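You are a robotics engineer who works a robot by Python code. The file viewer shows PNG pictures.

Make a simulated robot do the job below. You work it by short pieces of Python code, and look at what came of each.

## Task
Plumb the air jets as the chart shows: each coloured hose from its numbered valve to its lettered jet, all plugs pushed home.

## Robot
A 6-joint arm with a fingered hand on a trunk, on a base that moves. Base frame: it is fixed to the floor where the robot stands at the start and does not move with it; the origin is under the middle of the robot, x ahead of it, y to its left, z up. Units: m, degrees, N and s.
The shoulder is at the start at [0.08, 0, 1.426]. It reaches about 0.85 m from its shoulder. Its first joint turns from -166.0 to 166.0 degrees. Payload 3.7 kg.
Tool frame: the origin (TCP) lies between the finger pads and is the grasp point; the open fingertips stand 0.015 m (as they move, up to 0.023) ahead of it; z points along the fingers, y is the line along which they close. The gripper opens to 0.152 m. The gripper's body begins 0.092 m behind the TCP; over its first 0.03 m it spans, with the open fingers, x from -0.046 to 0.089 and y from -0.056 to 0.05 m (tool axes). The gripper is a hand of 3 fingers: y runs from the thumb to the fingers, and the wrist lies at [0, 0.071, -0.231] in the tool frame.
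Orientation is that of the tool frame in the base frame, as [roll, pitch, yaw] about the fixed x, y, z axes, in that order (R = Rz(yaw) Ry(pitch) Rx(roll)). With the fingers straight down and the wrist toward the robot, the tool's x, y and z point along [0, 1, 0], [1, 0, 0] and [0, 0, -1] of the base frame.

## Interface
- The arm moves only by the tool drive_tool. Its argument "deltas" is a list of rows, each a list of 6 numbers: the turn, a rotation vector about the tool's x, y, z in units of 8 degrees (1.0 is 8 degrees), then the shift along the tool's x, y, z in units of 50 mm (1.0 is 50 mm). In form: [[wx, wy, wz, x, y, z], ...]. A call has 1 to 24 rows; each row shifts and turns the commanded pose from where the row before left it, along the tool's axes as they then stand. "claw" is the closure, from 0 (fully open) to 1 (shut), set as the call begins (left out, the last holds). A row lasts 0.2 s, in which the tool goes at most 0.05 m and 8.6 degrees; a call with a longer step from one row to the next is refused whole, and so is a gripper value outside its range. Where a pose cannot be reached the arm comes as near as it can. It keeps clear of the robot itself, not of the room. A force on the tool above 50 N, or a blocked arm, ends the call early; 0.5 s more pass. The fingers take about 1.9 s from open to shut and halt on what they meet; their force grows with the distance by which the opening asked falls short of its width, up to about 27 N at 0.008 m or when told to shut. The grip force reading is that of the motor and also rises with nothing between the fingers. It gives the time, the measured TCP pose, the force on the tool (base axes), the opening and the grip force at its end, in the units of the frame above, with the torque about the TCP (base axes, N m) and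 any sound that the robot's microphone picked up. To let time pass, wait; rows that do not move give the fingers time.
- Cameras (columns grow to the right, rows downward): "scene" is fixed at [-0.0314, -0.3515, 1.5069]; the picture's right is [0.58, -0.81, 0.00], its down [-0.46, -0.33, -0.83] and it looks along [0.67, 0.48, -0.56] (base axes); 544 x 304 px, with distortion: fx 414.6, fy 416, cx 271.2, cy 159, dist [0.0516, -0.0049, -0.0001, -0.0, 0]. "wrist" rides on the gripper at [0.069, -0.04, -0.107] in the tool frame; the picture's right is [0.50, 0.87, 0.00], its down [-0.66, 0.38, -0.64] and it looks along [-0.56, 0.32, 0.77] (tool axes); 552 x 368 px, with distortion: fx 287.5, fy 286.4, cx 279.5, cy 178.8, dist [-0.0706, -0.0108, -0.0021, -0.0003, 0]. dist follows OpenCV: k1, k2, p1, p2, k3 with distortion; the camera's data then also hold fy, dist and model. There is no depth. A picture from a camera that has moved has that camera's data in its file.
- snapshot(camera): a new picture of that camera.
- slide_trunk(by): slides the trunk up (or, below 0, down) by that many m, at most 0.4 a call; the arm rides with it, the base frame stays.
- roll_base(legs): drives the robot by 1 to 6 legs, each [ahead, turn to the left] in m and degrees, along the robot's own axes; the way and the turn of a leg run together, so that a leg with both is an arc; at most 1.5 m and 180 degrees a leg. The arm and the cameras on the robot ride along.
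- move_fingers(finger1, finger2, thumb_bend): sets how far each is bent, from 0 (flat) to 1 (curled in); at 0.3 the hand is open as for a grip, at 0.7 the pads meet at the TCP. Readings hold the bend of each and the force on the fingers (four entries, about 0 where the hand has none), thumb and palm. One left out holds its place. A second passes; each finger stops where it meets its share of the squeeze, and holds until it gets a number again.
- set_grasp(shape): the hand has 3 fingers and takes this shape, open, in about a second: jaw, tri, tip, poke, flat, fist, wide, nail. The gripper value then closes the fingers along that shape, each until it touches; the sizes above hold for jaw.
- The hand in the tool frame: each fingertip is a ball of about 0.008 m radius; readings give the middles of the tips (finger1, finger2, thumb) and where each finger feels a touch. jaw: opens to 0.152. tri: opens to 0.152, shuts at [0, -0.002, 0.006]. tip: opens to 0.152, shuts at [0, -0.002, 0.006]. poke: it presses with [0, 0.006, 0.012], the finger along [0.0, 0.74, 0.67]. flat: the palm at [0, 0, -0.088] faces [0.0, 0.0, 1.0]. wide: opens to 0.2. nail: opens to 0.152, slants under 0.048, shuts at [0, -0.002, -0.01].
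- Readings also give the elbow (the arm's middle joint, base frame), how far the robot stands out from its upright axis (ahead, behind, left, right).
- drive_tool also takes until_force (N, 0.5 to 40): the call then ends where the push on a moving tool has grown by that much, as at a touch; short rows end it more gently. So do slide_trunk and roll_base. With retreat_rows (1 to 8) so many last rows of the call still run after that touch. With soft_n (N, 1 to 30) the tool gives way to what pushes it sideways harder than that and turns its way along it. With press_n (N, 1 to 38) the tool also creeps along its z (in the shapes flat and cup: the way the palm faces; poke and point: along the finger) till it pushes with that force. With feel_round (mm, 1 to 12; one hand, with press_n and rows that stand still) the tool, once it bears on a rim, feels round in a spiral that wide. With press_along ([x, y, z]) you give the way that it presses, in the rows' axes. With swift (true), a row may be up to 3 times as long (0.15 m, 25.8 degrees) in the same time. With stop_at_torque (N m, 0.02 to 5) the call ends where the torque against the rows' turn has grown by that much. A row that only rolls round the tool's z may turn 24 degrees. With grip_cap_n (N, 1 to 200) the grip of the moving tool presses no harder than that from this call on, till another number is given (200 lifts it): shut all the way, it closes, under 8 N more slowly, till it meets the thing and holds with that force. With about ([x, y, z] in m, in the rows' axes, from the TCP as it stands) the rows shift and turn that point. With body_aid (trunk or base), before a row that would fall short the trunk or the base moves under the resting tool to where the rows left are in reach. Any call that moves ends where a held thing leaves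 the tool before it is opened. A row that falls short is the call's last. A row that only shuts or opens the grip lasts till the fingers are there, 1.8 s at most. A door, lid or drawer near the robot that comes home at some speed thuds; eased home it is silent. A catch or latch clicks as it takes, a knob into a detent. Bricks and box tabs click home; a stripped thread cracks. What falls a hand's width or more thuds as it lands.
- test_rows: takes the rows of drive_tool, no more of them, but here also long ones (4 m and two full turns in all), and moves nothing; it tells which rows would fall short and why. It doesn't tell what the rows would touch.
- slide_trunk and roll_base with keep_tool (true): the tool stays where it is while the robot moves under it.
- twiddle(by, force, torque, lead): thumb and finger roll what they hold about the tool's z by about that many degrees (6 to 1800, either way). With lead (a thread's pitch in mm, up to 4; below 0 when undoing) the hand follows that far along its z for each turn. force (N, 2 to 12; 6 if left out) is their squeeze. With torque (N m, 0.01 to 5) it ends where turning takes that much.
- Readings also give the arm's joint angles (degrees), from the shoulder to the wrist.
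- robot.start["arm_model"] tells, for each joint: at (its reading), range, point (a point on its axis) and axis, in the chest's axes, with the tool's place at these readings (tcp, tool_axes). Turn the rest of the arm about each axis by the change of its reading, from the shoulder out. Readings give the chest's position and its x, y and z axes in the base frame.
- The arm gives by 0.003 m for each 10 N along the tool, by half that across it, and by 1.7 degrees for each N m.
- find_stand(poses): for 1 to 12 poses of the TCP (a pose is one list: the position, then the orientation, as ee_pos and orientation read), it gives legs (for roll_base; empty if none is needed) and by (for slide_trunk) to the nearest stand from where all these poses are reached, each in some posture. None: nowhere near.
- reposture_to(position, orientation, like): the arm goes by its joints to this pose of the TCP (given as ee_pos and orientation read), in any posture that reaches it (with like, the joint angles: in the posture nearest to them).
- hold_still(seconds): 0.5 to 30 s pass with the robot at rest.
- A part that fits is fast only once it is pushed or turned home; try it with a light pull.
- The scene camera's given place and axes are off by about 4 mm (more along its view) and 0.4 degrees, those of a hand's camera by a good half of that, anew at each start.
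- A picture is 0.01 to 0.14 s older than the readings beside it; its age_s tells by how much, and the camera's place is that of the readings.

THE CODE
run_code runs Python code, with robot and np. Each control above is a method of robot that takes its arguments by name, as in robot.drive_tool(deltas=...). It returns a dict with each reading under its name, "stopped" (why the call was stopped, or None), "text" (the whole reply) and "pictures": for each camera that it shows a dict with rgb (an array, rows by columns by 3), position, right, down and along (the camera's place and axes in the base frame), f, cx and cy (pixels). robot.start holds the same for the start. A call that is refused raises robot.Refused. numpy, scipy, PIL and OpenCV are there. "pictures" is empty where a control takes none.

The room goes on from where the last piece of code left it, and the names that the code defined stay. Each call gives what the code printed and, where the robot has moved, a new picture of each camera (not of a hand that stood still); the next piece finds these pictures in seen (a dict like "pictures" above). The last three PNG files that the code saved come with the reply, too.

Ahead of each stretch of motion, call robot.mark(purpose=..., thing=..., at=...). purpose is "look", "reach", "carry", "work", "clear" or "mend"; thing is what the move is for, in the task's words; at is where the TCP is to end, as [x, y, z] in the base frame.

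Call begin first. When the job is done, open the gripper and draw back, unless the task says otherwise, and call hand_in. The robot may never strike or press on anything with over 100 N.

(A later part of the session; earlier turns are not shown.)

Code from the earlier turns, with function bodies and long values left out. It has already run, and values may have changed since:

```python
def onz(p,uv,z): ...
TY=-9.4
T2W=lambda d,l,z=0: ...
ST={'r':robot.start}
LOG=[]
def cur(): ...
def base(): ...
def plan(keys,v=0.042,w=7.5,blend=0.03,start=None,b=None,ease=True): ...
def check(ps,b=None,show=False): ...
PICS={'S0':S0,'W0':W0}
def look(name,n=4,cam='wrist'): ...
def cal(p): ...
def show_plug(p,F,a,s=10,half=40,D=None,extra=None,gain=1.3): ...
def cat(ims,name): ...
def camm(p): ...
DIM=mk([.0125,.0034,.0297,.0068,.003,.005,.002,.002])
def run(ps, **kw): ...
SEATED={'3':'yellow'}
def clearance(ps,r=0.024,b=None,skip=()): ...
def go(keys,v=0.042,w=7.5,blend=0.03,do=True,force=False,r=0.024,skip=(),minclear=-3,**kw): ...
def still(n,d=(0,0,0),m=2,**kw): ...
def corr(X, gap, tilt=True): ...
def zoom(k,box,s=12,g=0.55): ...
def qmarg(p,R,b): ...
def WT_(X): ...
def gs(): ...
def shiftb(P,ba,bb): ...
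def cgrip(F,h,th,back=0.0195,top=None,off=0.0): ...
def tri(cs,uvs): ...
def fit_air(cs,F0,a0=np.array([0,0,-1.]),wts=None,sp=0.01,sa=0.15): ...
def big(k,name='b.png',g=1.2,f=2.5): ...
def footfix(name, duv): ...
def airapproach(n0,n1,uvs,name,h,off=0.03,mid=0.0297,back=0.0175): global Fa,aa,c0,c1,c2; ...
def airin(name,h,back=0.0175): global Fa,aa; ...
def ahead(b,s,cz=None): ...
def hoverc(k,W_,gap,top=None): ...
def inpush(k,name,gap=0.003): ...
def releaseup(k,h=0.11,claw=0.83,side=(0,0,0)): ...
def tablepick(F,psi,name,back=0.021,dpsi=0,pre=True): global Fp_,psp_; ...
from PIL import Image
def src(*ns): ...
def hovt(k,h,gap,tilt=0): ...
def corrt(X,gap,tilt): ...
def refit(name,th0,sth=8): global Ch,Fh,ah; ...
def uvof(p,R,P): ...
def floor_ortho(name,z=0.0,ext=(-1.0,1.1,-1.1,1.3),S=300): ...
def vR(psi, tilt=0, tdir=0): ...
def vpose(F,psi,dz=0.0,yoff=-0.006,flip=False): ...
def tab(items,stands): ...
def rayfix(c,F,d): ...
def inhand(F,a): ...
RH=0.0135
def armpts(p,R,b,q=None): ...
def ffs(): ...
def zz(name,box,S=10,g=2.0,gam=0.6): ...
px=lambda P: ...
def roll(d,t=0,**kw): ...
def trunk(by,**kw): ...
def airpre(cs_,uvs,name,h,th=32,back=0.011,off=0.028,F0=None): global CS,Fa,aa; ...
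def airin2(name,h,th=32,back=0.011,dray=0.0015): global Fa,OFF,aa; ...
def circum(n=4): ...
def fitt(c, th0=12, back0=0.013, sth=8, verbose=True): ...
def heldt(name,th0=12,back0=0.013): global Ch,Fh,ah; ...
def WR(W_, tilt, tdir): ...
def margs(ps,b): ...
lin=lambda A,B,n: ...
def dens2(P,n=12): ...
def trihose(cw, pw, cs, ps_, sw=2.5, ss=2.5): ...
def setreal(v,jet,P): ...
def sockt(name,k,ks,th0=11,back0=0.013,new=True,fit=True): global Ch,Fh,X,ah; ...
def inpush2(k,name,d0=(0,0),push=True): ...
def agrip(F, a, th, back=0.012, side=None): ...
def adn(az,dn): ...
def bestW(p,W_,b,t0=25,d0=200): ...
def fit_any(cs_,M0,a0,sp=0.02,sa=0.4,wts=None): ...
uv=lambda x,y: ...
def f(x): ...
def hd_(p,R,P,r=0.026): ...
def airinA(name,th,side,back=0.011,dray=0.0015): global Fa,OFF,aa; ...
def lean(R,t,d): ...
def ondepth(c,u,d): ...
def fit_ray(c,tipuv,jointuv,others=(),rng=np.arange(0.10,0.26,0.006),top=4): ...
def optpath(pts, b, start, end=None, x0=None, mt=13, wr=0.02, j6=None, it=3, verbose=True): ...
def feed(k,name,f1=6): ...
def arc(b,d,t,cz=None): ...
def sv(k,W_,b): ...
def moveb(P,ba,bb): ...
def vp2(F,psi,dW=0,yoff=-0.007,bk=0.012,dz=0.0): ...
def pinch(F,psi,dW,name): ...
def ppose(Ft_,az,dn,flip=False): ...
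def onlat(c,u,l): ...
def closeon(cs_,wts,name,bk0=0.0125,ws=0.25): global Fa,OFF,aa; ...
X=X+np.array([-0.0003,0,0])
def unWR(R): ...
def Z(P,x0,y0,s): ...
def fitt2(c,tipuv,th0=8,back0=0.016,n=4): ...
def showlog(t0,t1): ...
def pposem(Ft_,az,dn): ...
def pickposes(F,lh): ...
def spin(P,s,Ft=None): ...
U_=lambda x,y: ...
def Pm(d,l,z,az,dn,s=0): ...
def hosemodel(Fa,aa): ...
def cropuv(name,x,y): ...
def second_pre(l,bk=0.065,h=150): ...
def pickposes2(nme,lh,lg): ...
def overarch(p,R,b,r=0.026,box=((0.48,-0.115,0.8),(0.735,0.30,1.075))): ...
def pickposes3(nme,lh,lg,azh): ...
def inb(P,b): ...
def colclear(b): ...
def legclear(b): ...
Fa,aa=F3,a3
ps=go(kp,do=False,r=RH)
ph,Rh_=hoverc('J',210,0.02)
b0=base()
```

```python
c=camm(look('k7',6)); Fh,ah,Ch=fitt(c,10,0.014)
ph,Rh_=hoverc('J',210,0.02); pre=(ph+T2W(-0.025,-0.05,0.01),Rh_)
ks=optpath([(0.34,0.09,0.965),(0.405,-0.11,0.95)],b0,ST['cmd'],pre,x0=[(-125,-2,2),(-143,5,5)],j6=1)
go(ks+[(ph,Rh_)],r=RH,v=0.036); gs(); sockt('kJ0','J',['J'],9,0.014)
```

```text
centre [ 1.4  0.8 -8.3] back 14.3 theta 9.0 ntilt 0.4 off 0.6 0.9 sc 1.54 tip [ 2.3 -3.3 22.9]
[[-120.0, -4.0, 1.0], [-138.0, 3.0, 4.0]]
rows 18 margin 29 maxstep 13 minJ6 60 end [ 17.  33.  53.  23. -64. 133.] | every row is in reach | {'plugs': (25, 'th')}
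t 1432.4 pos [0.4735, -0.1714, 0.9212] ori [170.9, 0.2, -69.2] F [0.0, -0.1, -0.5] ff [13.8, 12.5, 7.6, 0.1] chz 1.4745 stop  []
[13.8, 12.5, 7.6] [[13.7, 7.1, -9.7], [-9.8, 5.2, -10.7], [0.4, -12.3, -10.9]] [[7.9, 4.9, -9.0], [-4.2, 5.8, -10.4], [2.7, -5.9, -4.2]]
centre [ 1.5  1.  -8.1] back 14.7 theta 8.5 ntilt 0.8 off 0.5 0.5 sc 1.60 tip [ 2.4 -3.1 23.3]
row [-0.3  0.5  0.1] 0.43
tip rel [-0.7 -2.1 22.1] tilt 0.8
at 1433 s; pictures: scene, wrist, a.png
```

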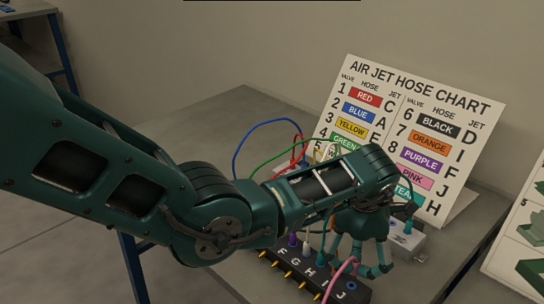

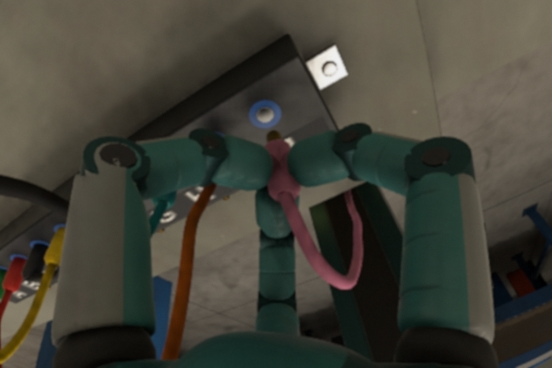

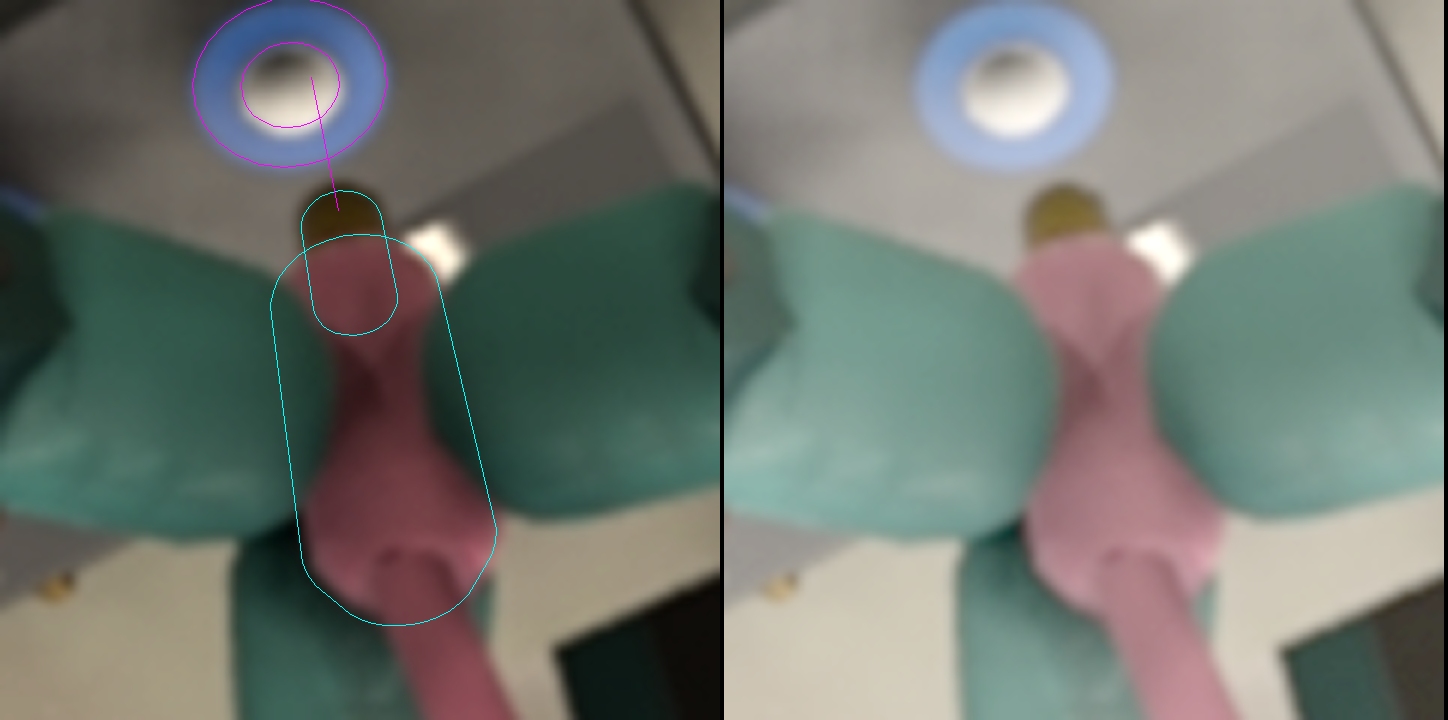

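```python
go([corr(X,0.003)],v=0.008,w=4,r=RH); gs(); sockt('kJ1','J',['J'],fit=False)
```

```text
rows 4 margin 40 maxstep 2 minJ6 59 end [ 18.  35.  46.  25. -59. 130.] | every row is in reach | {'jets': (24, 'th'), 'plugs': (14, 'th')}
t 1435.0 pos [0.4758, -0.1692, 0.8996] ori [171.5, 1.0, -69.3] F [-0.7, 0.9, -1.0] ff [13.9, 12.8, 7.8, 0.0] chz 1.4745 stop  []
[13.9, 12.8, 7.8] [[13.7, 7.1, -9.7], [-9.8, 5.2, -10.7], [0.4, -12.3, -10.9]] [[8.2, 4.7, -8.6], [-4.9, 4.9, -9.7], [1.4, -6.0, -4.8]]
row [1.2 0.5 0. ] 0.34
tip rel [0.2 0.5 0.5] tilt 0.2
at 1435 s; pictures: scene, wrist, a.png
```

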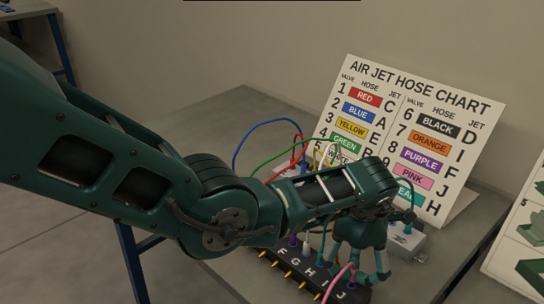

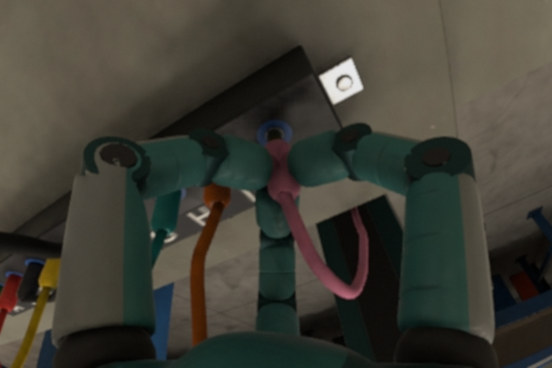

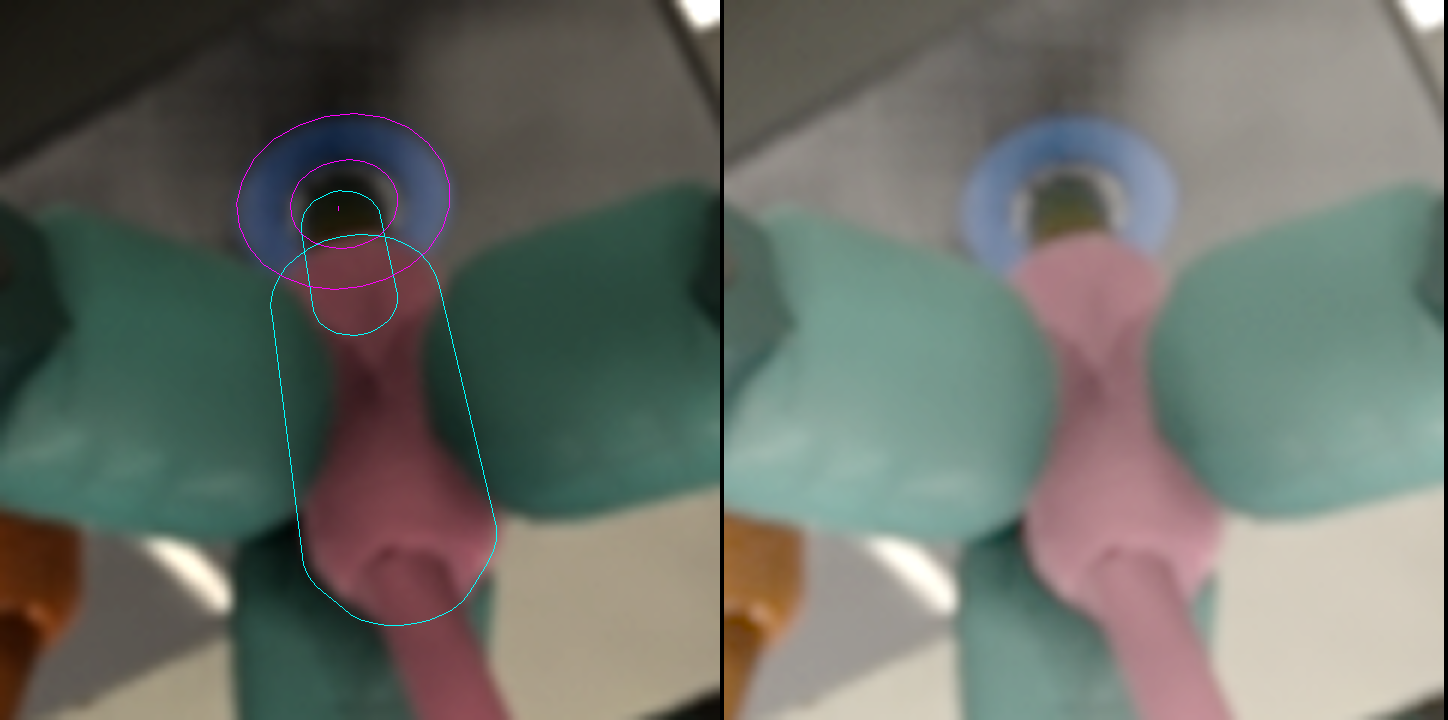

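```python
robot.mark(purpose='work',thing='push pink plug home in jet J',at=[float(x) for x in cur()[0]-[0,0,0.015]])
sn=inpush2('J','kJ2',(-0.0003,-0.0002))
```

```text
t 1436.6 pos [0.4749, -0.1693, 0.8933] ori [171.5, 0.9, -69.3] F [-1.2, 0.7, 3.4] ff [14.4, 14.5, 8.1, 0.0] chz 1.4751 stop  []
tip depth -5.8
t 1438.8 pos [0.4757, -0.1692, 0.8846] ori [171.7, 0.6, -69.3] F [-6.8, 0.9, 18.0] ff [27.4, 29.6, 24.1, 0.0] chz 1.4769 stop  ['heard: snap']
[27.4, 29.6, 24.1] [[12.4, 6.9, -11.3], [-9.9, 6.3, -11.1], [0.2, -10.8, -12.7]] [[7.9, 5.6, -6.4], [-4.4, 4.1, -6.1], [2.1, -6.3, -5.5]]
True
tip rel [  0.3   0.4 -14.5] tilt 0.3
at 1439 s; pictures: scene, wrist, a.png
```

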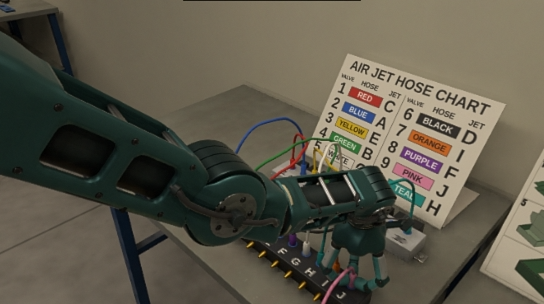

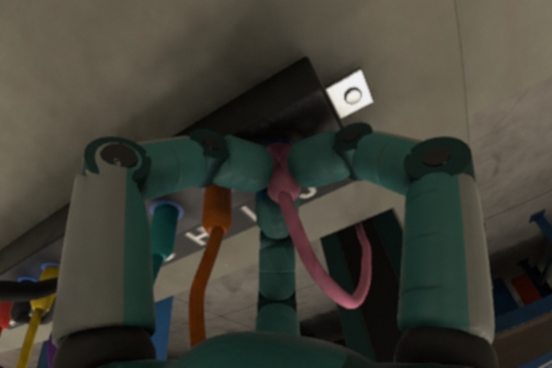

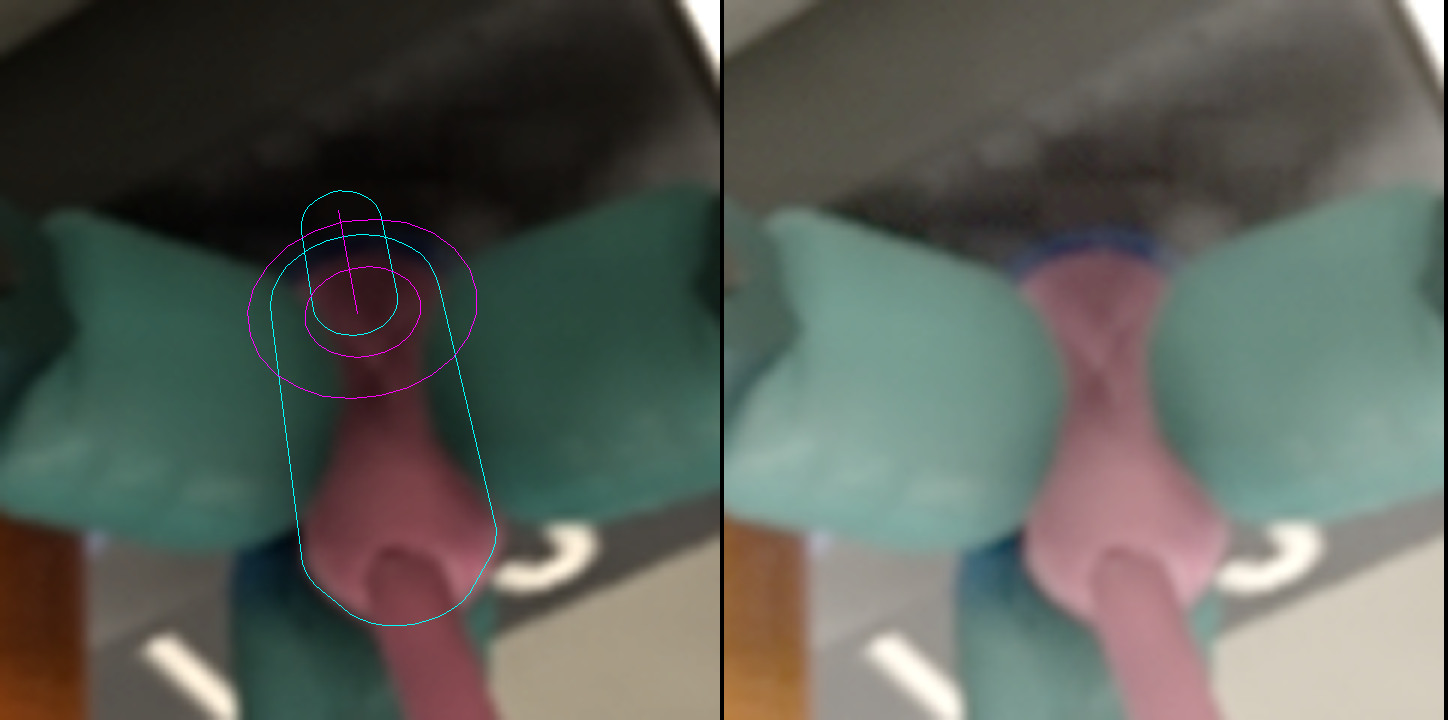

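```python
SEATED['J']='pink'
robot.mark(purpose='clear',thing='pink hose plug in jet J',at=[float(x) for x in T2W(0.495,-0.112,0.968)])
still(2,(0,0,0.005)); still(4,(0,0,0.010),m=4,claw=0.79); pc,Rc_=ST['cmd']
go([(pc+T2W(0.001,-0.002,0.03),Rc_),(pc+T2W(0.0,-0.018,0.075),Rc_)],v=0.02,r=0.024,blend=0.01,until_force=4,skip=('J',),minclear=-8); gs(); look('kJ3',6); look('kJ3s',8,'scene'); Image.fromarray(zoom('kJ3s',(285,150,435,304),6,0.6)).save('b.png')
```

```text
t 1439.3 pos [0.4756, -0.1692, 0.8847] ori [171.6, 0.9, -69.3] F [-3.4, 1.2, 11.1] ff [26.6, 28.4, 22.8, 0.1] chz 1.4746 stop  []
t 1440.6 pos [0.475, -0.168, 0.8908] ori [171.2, 0.9, -69.3] F [0.1, -0.8, -0.2] ff [0.0, 0.0, 0.0, 0.0] chz 1.475 stop  []
rows 6 margin 37 maxstep 5 minJ6 56 end [ 20.  33.  64.  23. -74. 135.] | every row is in reach | {'jets': (20, 'th'), 'plugs': (15, 'th')}
t 1444.2 pos [0.4724, -0.1862, 0.9662] ori [171.2, 0.9, -69.3] F [-0.6, 1.0, 0.2] ff [0.0, 0.0, 0.1, 0.1] chz 1.475 stop  []
[0.0, 0.0, 0.1] [[21.7, 12.7, -10.7], [-21.5, 11.4, -9.2], [-0.8, -24.0, -9.9]] []
at 1444 s; pictures: scene, wrist, b.png
```

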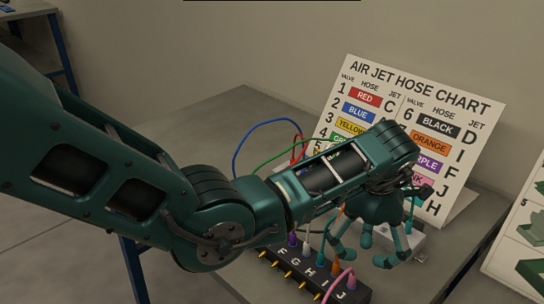

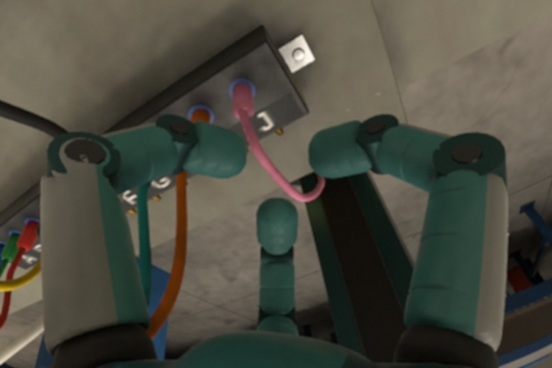

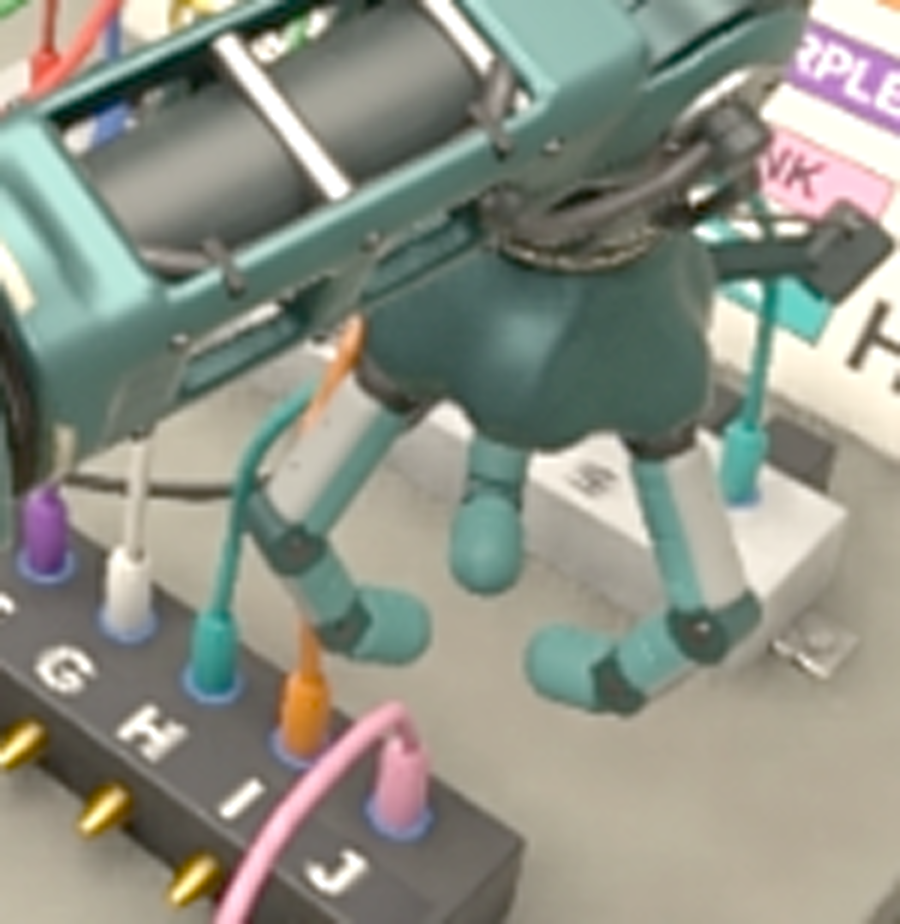

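```python
cs=cal(PICS['kJ3s']); e_=WT_(onz(cs,np.array([285+228/6,150+918/6]),0.905)); print(np.round(e_,3))
l_=e_[1]-0.012; F0,pre=second_pre(l_); b0=base(); print(np.round(WT_(pre[0]),3),qmarg(*pre,b0)[0])
ks=[(T2W(0.425,l_-0.025,0.985),WR(-138,8,70)),(T2W(0.32,l_+0.015,0.96),WR(-100,22,105)),(T2W(0.272,l_+0.03,0.88),WR(-62,29,125)),pre]
robot.mark(purpose='reach',thing='pink hose free plug',at=[float(x) for x in cgrip(F0,150,30,0.012)[0]])
go(ks,r=0.026,claw=0.78); c0=camm(look('kq0',8)); look('kq0s',10,'scene'); trunk(-0.215); c1=camm(look('kq1',8)); big('kq0','a.png'); big('kq1','b.png')
```

```text
[ 0.41  -0.094  0.905]
[ 0.264 -0.074  0.809] 5.686209086862693
rows 18 margin 13 maxstep 14 minJ6 74 end [ 14. -11.  89.   4. -87.  21.] | every row is in reach | {'table': (40, 'f1')}
t 1448.3 pos [0.2508, -0.1184, 0.8104] ori [149.9, 0.0, 50.7] F [-0.3, -0.1, -0.9] ff [0.0, 0.0, 0.1, 0.1] chz 1.475 stop  []
t 1451.4 pos [0.2501, -0.1185, 0.5971] ori [149.9, -0.1, 50.7] F [0.5, -1.0, -0.2] ff [0.0, 0.1, 0.1, 0.1] chz 1.2623 stop  []
at 1451 s; pictures: scene, wrist, a.png, b.png
```

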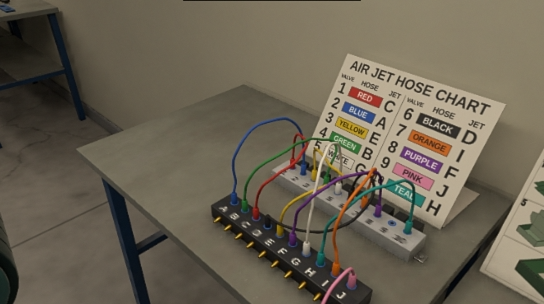

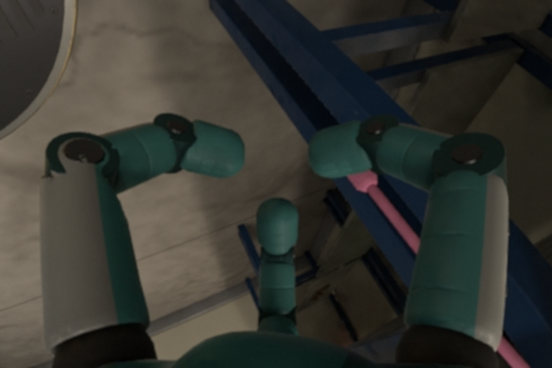

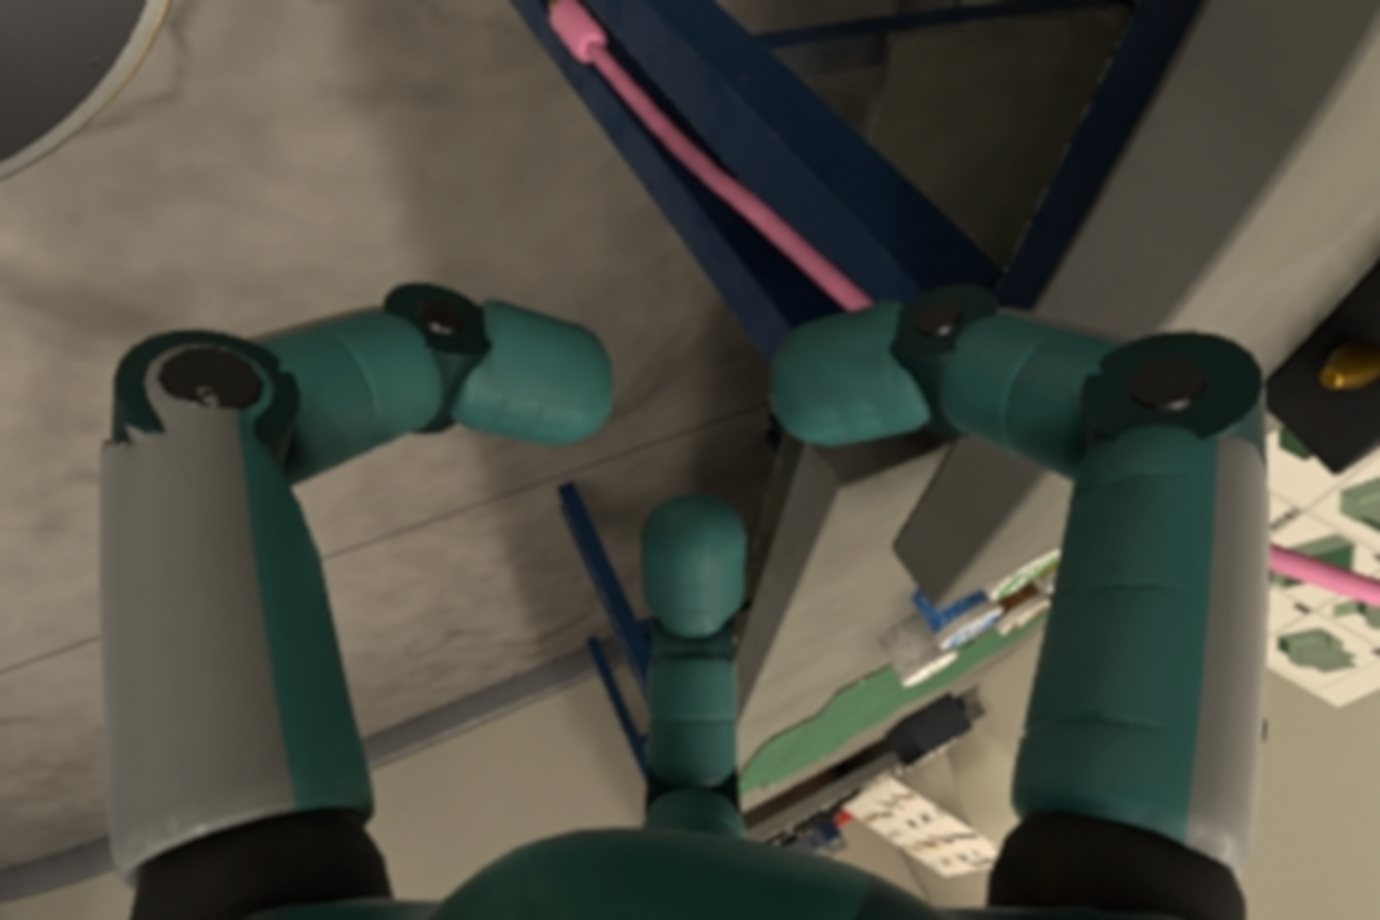

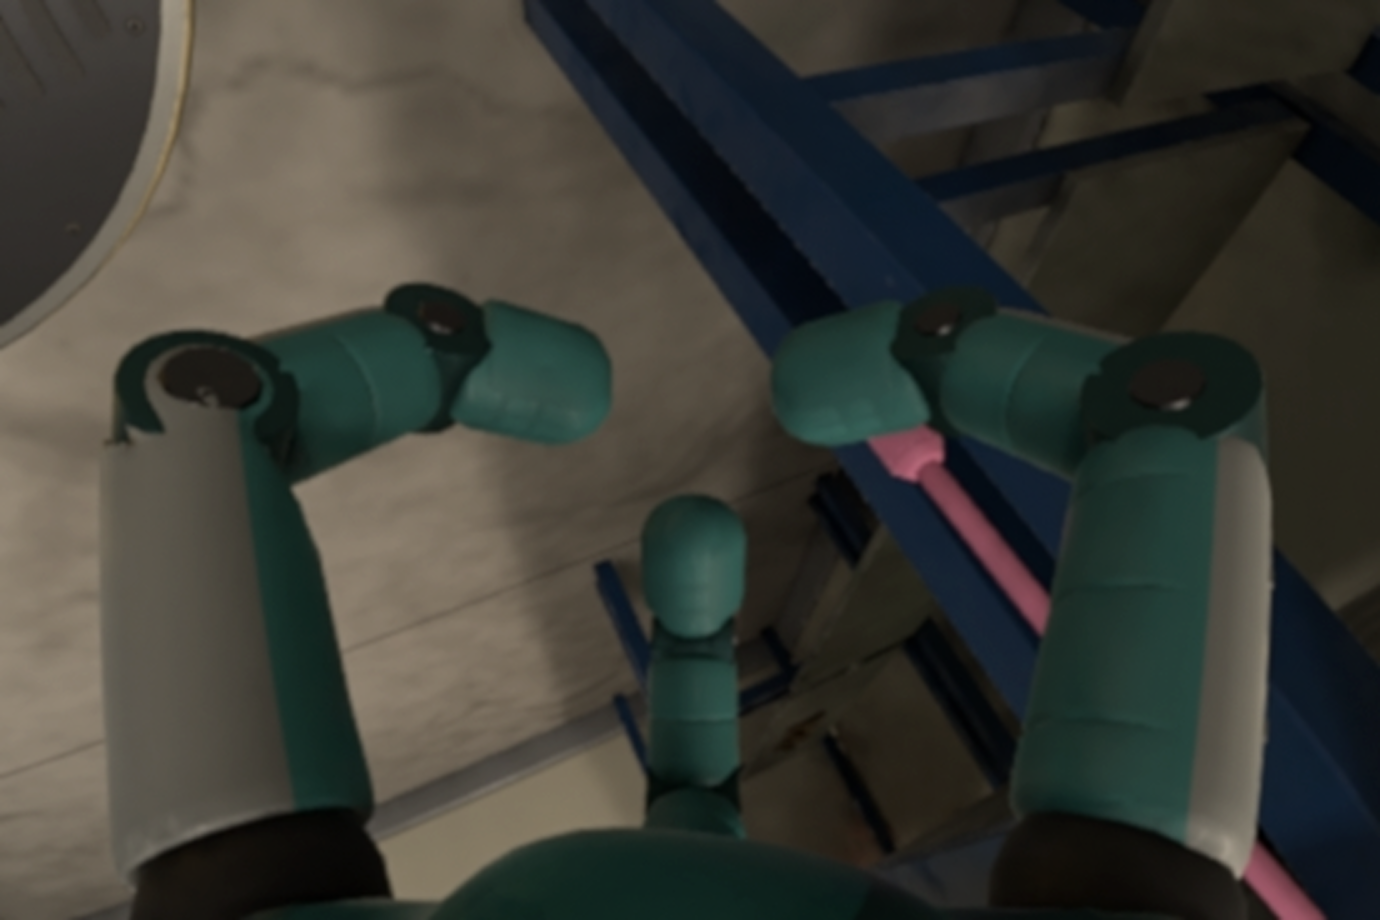

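```python
uvs=[uv(592,47),uv(925,467)]
M=tri([c0,c1],uvs); Ft_,at_=fit_air([c0,c1],M-[0,0,DIM['L']],sp=0.006); print(np.round(WT_(M),3),np.round((Ft_-at_*DIM['L']-M)*1e3,1))
if np.linalg.norm(Ft_-at_*DIM['L']-M)<0.008:
    airpre([c0,c1],uvs,'kq2',150,th=30,back=0.014)
else:
    cat([show_plug(c,Ft_,at_,s=5,half=45,gain=1.7) for c in (c0,c1)],'a.png')
```

```text
F [ 0.3183 -0.1018  0.5844] axis [-0.07  0.   -1.  ] sc [np.float64(1.62), np.float64(1.15)]
[ 0.32  -0.101  0.614] [ 0.6 -0.6  0.9]
tri [ 0.3197 -0.1014  0.6142] [array([-0.,  0.]), array([ 0.1, -0. ])]
F [ 0.3183 -0.1018  0.5844] axis [-0.07  0.   -1.  ] sc [np.float64(1.62), np.float64(1.15)]
18 {'table': (19, 'wrist')}
rows 2 margin 27 maxstep 4 minJ6 87 end [ 17.  -5.  83.   3. -87.  19.] | every row is in reach | {}
t 1452.2 pos [0.2772, -0.1361, 0.5946] ori [149.9, -0.1, 50.7] F [-0.5, 0.4, -0.1] ff [0.0, 0.1, 0.0, 0.0] chz 1.2624 stop  []
F [ 0.3202 -0.1004  0.5849] axis [ 0.02 -0.03 -1.  ] sc [np.float64(1.89)]
F [ 0.3198 -0.1004  0.5846] axis [-0.02  0.06 -1.  ] sc [np.float64(1.38), np.float64(1.08), np.float64(1.81)]
at 1452 s; pictures: scene, wrist, a.png
```

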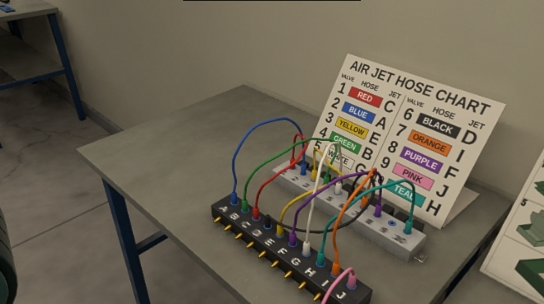

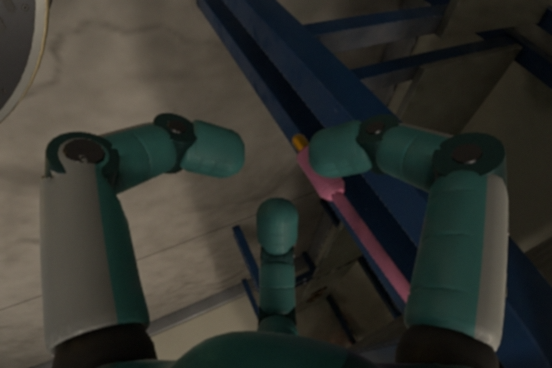

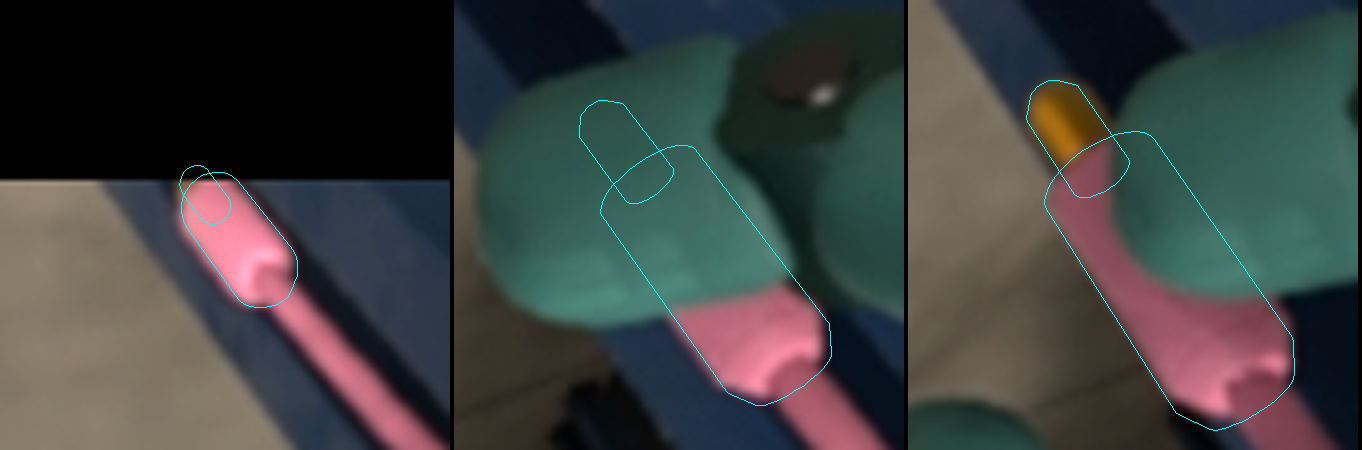

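```python
Fm_,am_=Fa.copy(),aa.copy()
airin2('kq3',150,th=32,back=0.0145,dray=0)
```

```text
rows 4 margin 28 maxstep 1 minJ6 85 end [ 18.  -2.  79.   3. -85.  18.] | every row is in reach | {'table': (25, 'wrist')}
t 1453.4 pos [0.3004, -0.1544, 0.5955] ori [148.5, 0.3, 50.7] F [0.4, 1.1, -0.3] ff [0.1, 0.0, 0.1, 0.0] chz 1.2624 stop  []
F [ 0.3197 -0.1033  0.5854] axis [ 0.02 -0.05 -1.  ] sc [np.float64(1.83)]
back 13.3 off [-0.5  0.3  0.2] [-0.03 -0.49  0.87]
to move [ 0.  -0.6  1.2]
at 1453 s; pictures: scene, wrist, a.png
```

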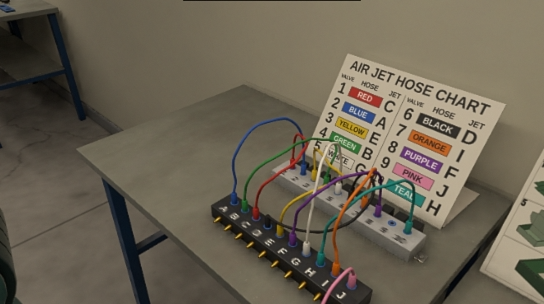

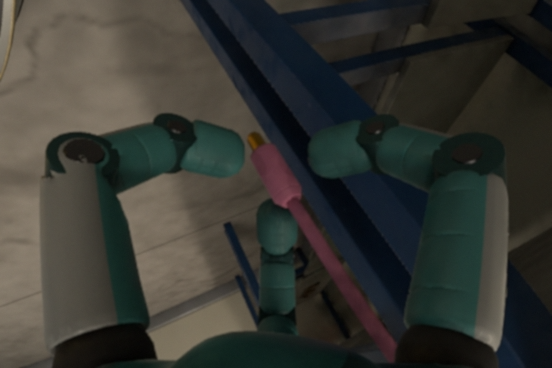

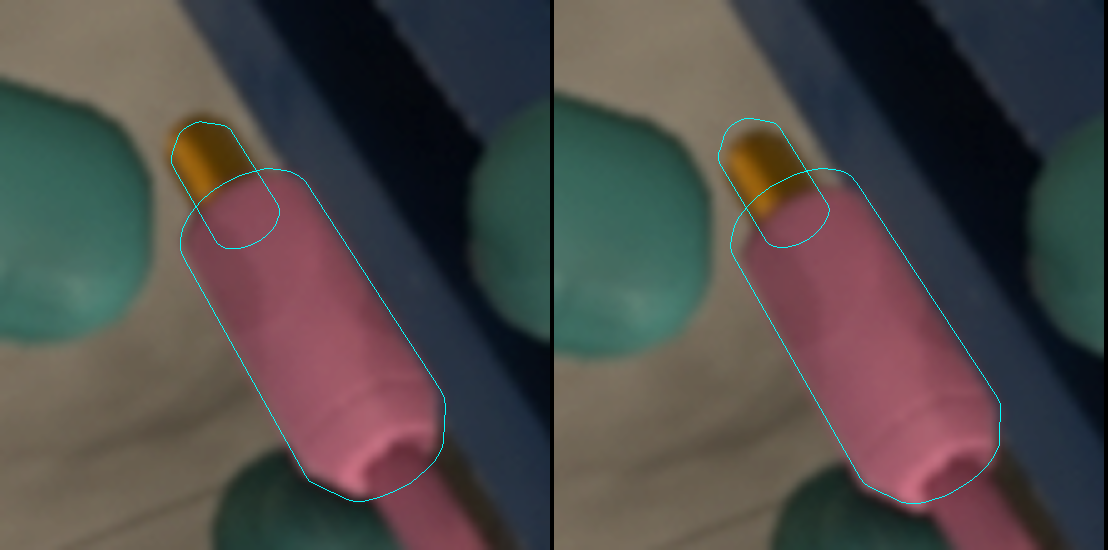

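```python
c3=camm(PICS['kq3']); closeon([c0,c1,CS[-1],c3],[0.4,0.3,0.6,1],'kq4',bk0=0.0148,ws=0.5)
```

```text
F [ 0.3194 -0.1019  0.586 ] az -71 dn 86 sc [np.float64(1.37), np.float64(1.11), np.float64(1.25), np.float64(1.77)]
back 13.0 off [ 0.1 -0.2 -0.1] [-0.04 -0.48  0.88]
move [-0.2  0.4  1.8]
t 1455.8 pos [0.3004, -0.1538, 0.5967] ori [148.5, 0.3, 50.7] F [0.0, -0.9, -0.1] ff [7.9, 8.0, 4.3, 0.0] chz 1.2623 stop  ['mean force: [-0.2, -0.07, -0.13]']
[7.9, 8.0, 4.3] [[12.0, 7.3, -10.0], [-11.4, 7.1, -11.5], [-0.3, -12.9, -10.8]] [[7.1, 4.3, -11.2], [-6.8, 3.7, -11.4], [-0.1, -7.4, -4.2]]
centre [ 0.3  0.4 -8.9] back 15.6 theta 14.4 ntilt -0.7 off 0.6 0.7 sc 1.72 tip [ 0.4 -7.2 23.6]
at 1456 s; pictures: scene, wrist, a.png
```

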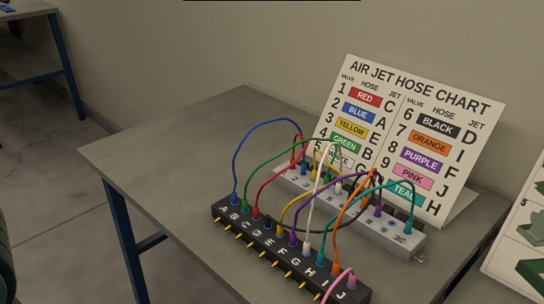

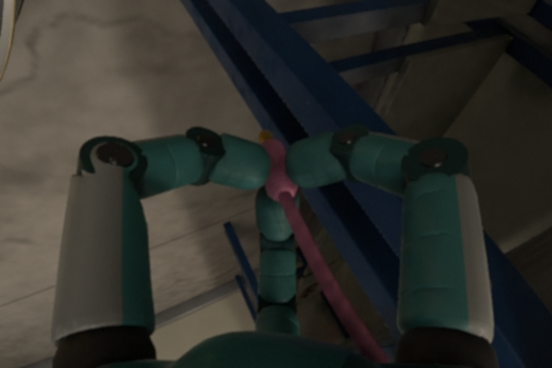

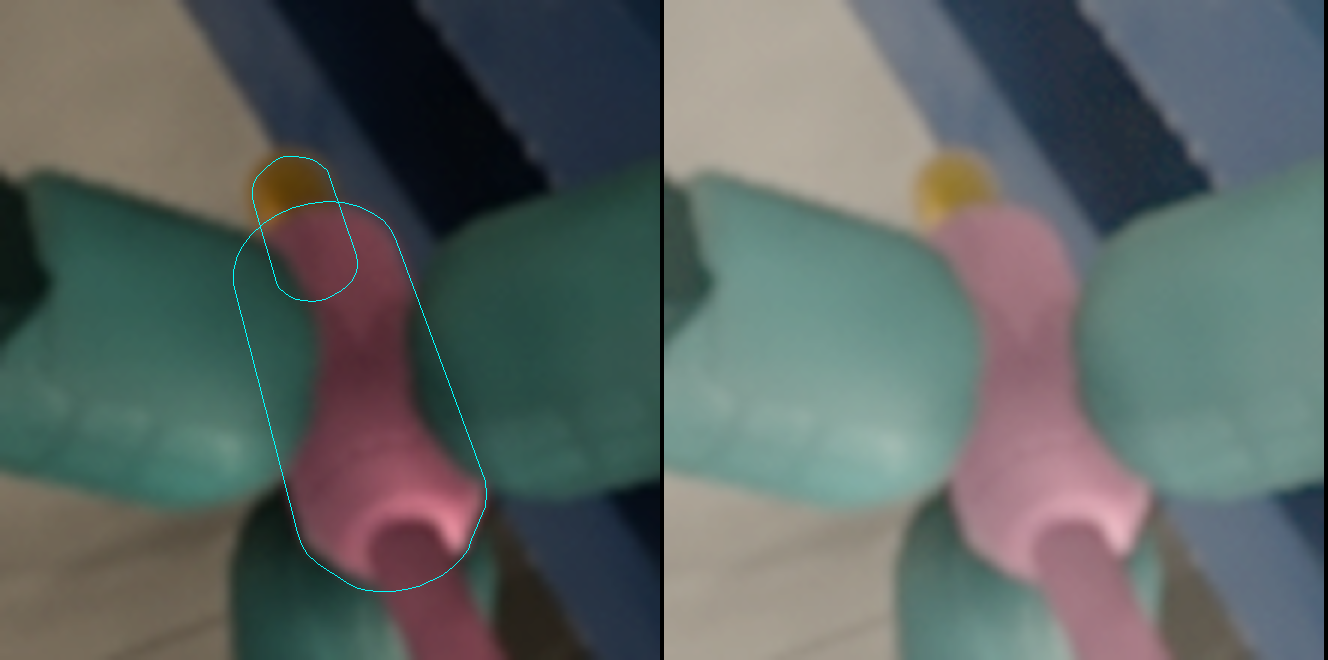

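```python
b0=base(); ph,Rh_=hoverc('9',120,0.02)
KP=[(T2W(0.66,-0.115,1.09),WR(108,22,185)),(T2W(0.742,-0.07,1.06),WR(118,12,200)),(T2W(0.768,-0.057,1.0),lean(Rh_,9,170)),(T2W(0.766,-0.057,0.932),lean(Rh_,8,160)),(ph,Rh_),hoverc('9',120,-0.016),(T2W(0.79,-0.067,0.94),lean(Rh_,12,170))]
for d_,t_ in ((0.20,0),(0.215,8),(0.23,14)):
    for cz in (1.474,1.44,1.41):
        b=arc(b0,d_,t_,cz); print(d_,t_,cz,np.round(WT_([b[0],b[1],0])[:2],3),legclear(b),[round(qmarg(p,R,b)[0]) for p,R in KP],np.round(WT_(armpts(*KP[5],b)[1]),2) if qmarg(*KP[5],b)[1] is not None else None)
```

```text
0.2 0 1.474 [ 0.121 -0.003] 0.325 [26, 32, 36, -99, 32, 6, -99] [ 0.47 -0.02  1.27]
0.2 0 1.44 [ 0.121 -0.003] 0.325 [20, 27, 37, 22, 38, 31, 17] [ 0.44 -0.02  1.2 ]
0.2 0 1.41 [ 0.121 -0.003] 0.325 [15, 23, 32, 33, 31, 39, 30] [ 0.43 -0.02  1.16]
0.215 8 1.474 [0.133 0.013] 0.323 [27, 33, 40, 5, 36, 18, -99] [ 0.46 -0.01  1.24]
0.215 8 1.44 [0.133 0.013] 0.323 [21, 27, 37, 29, 37, 35, 24] [ 0.44 -0.    1.19]
0.215 8 1.41 [0.133 0.013] 0.323 [16, 23, 31, 38, 31, 39, 34] [ 0.43 -0.    1.15]
0.23 14 1.474 [0.145 0.027] 0.322 [29, 33, 43, 17, 39, 23, 7] [0.46 0.01 1.23]
0.23 14 1.44 [0.145 0.027] 0.322 [22, 28, 36, 33, 37, 38, 29] [0.44 0.01 1.18]
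0.23 14 1.41 [0.145 0.027] 0.322 [17, 23, 31, 41, 31, 39, 38] [0.44 0.01 1.15]
at 1456 s; pictures: none, as the robot has not moved
```

```python
bU=(*b0[:3],1.42); dzT=1.42-b0[3]; bV3=ahead(bU,0.192); print(legclear(bV3),[round(qmarg(p,R,bV3)[0]) for p,R in KP])
k1=(T2W(0.285,-0.11,0.65),WR(-20,30,160)); go([k1],do=False,r=RH); print(clearance([(k1[0]+[0,0,z],k1[1]) for z in np.arange(0,0.17,0.02)],RH,bU))
st=(k1[0]+[0,0,dzT],k1[1])
ks=[(T2W(0.288,-0.135,0.88),WR(5,32,178)),(T2W(0.315,-0.175,0.975),WR(48,40,190)),(T2W(0.375,-0.21,1.08),WR(97,32,182))]
ps=plan(ks,start=st,b=bU); print(check(ps,bU),clearance(ps,RH,bU),[round(qmarg(p,R,bU)[0]) for p,R in ps])
st2=shiftb(ks[-1],bU,bV3); print(np.round(WT_(st2[0]),3)); ps=plan(KP[:4],start=st2,b=bV3,blend=0.02,v=0.025); print(check(ps,bV3),clearance(ps,RH,bV3))
```

```text
0.332 [17, 25, 35, 24, 35, 33, 19]
rows 2 margin 15 maxstep 10 minJ6 85 end [  24.   -9.   99.    0. -100.    2.] | every row is in reach | {}
{'table': (30, 'f1')}
rows 17 margin 5 maxstep 10 minJ6 93 end [  34.    9.  133.  -19.  -93. -123.] {'table': (33, 'f1')} [9, 9, 9, 6, 5, 6, 7, 9, 11, 13, 14, 15, 16, 16, 15, 14, 14, 14]
[ 0.566 -0.19   1.08 ]
rows 16 margin 15 maxstep 11 minJ6 65 end [  10.   50.   36.  -26.  -65. -116.] {}
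at 1459 s; pictures: scene, wrist
```

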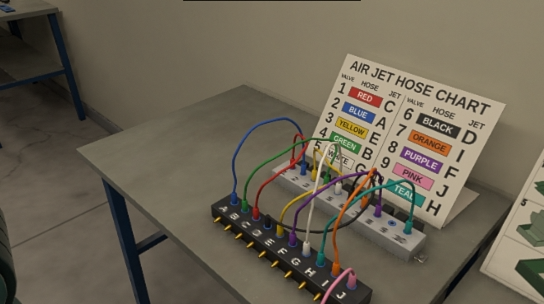

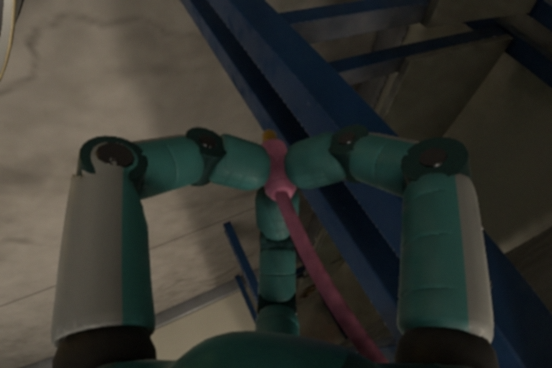

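```python
robot.mark(purpose='carry',thing='pink hose plug to valve 9',at=[float(x) for x in ph])
go([k1],r=RH,claw=1.0,grip_cap_n=14); trunk(1.42-base()[3])
ks=[(T2W(0.29,-0.14,0.88),WR(5,40,180)),(T2W(0.318,-0.18,0.975),WR(48,45,188)),(T2W(0.375,-0.21,1.08),WR(97,32,182))]
go(ks,r=RH); gs(); roll(0.192); b0=base(); print(np.round(WT_([*b0[:2],0]),3),b0[2]-TY,legclear(b0),np.round(WT_(cur()[0]),3)); gs()
cw=camm(look('kw2',8)); look('kw2s',8,'scene'); big('kw2','a.png'); Image.fromarray(zoom('kq0s',(285,130,425,304),6,0.8)).save('b.png')
```

```text
rows 2 margin 15 maxstep 10 minJ6 85 end [  24.   -9.   99.    0. -100.    2.] | every row is in reach | {}
t 1460.4 pos [0.2648, -0.1537, 0.6507] ori [150.0, 0.0, 60.7] F [0.1, -0.5, 0.2] ff [10.8, 10.9, 7.1, 0.0] chz 1.2623 stop  []
t 1462.8 pos [0.2664, -0.1543, 0.8071] ori [150.0, 0.1, 60.5] F [-0.6, 0.1, -0.7] ff [11.0, 10.9, 7.4, 0.1] chz 1.4182 stop  []
rows 18 margin 14 maxstep 11 minJ6 93 end [  34.    9.  133.  -19.  -93. -123.] | every row is in reach | {'table': (35, 'f1')}
t 1467.0 pos [0.3336, -0.2677, 1.0811] ori [-177.1, 31.7, 178.2] F [0.0, 0.2, 0.4] ff [10.1, 10.4, 9.3, 0.0] chz 1.4182 stop  []
[10.1, 10.4, 9.3] [[11.5, 6.3, -10.7], [-10.9, 5.5, -11.6], [0.9, -13.0, -12.1]] [[5.7, 3.2, -10.2], [-6.0, 2.9, -10.5], [0.8, -6.8, -8.4]]
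t 1469.2 pos [0.5232, -0.279, 1.0808] ori [-177.1, 31.7, 178.2] F [-1.2, 0.1, -0.2] ff [12.1, 12.1, 9.6, 0.1] chz 1.4189 stop  []
[ 0.111 -0.005  0.   ] 5.960192811672616 0.333 [ 0.562 -0.19   1.081]
[12.1, 12.1, 9.6] [[10.9, 5.3, -9.8], [-9.8, 5.6, -10.0], [0.0, -13.2, -10.8]] [[6.0, 3.5, -10.5], [-6.5, 2.5, -8.6], [-0.3, -7.0, -9.3]]
at 1469 s; pictures: scene, wrist, a.png, b.png
```

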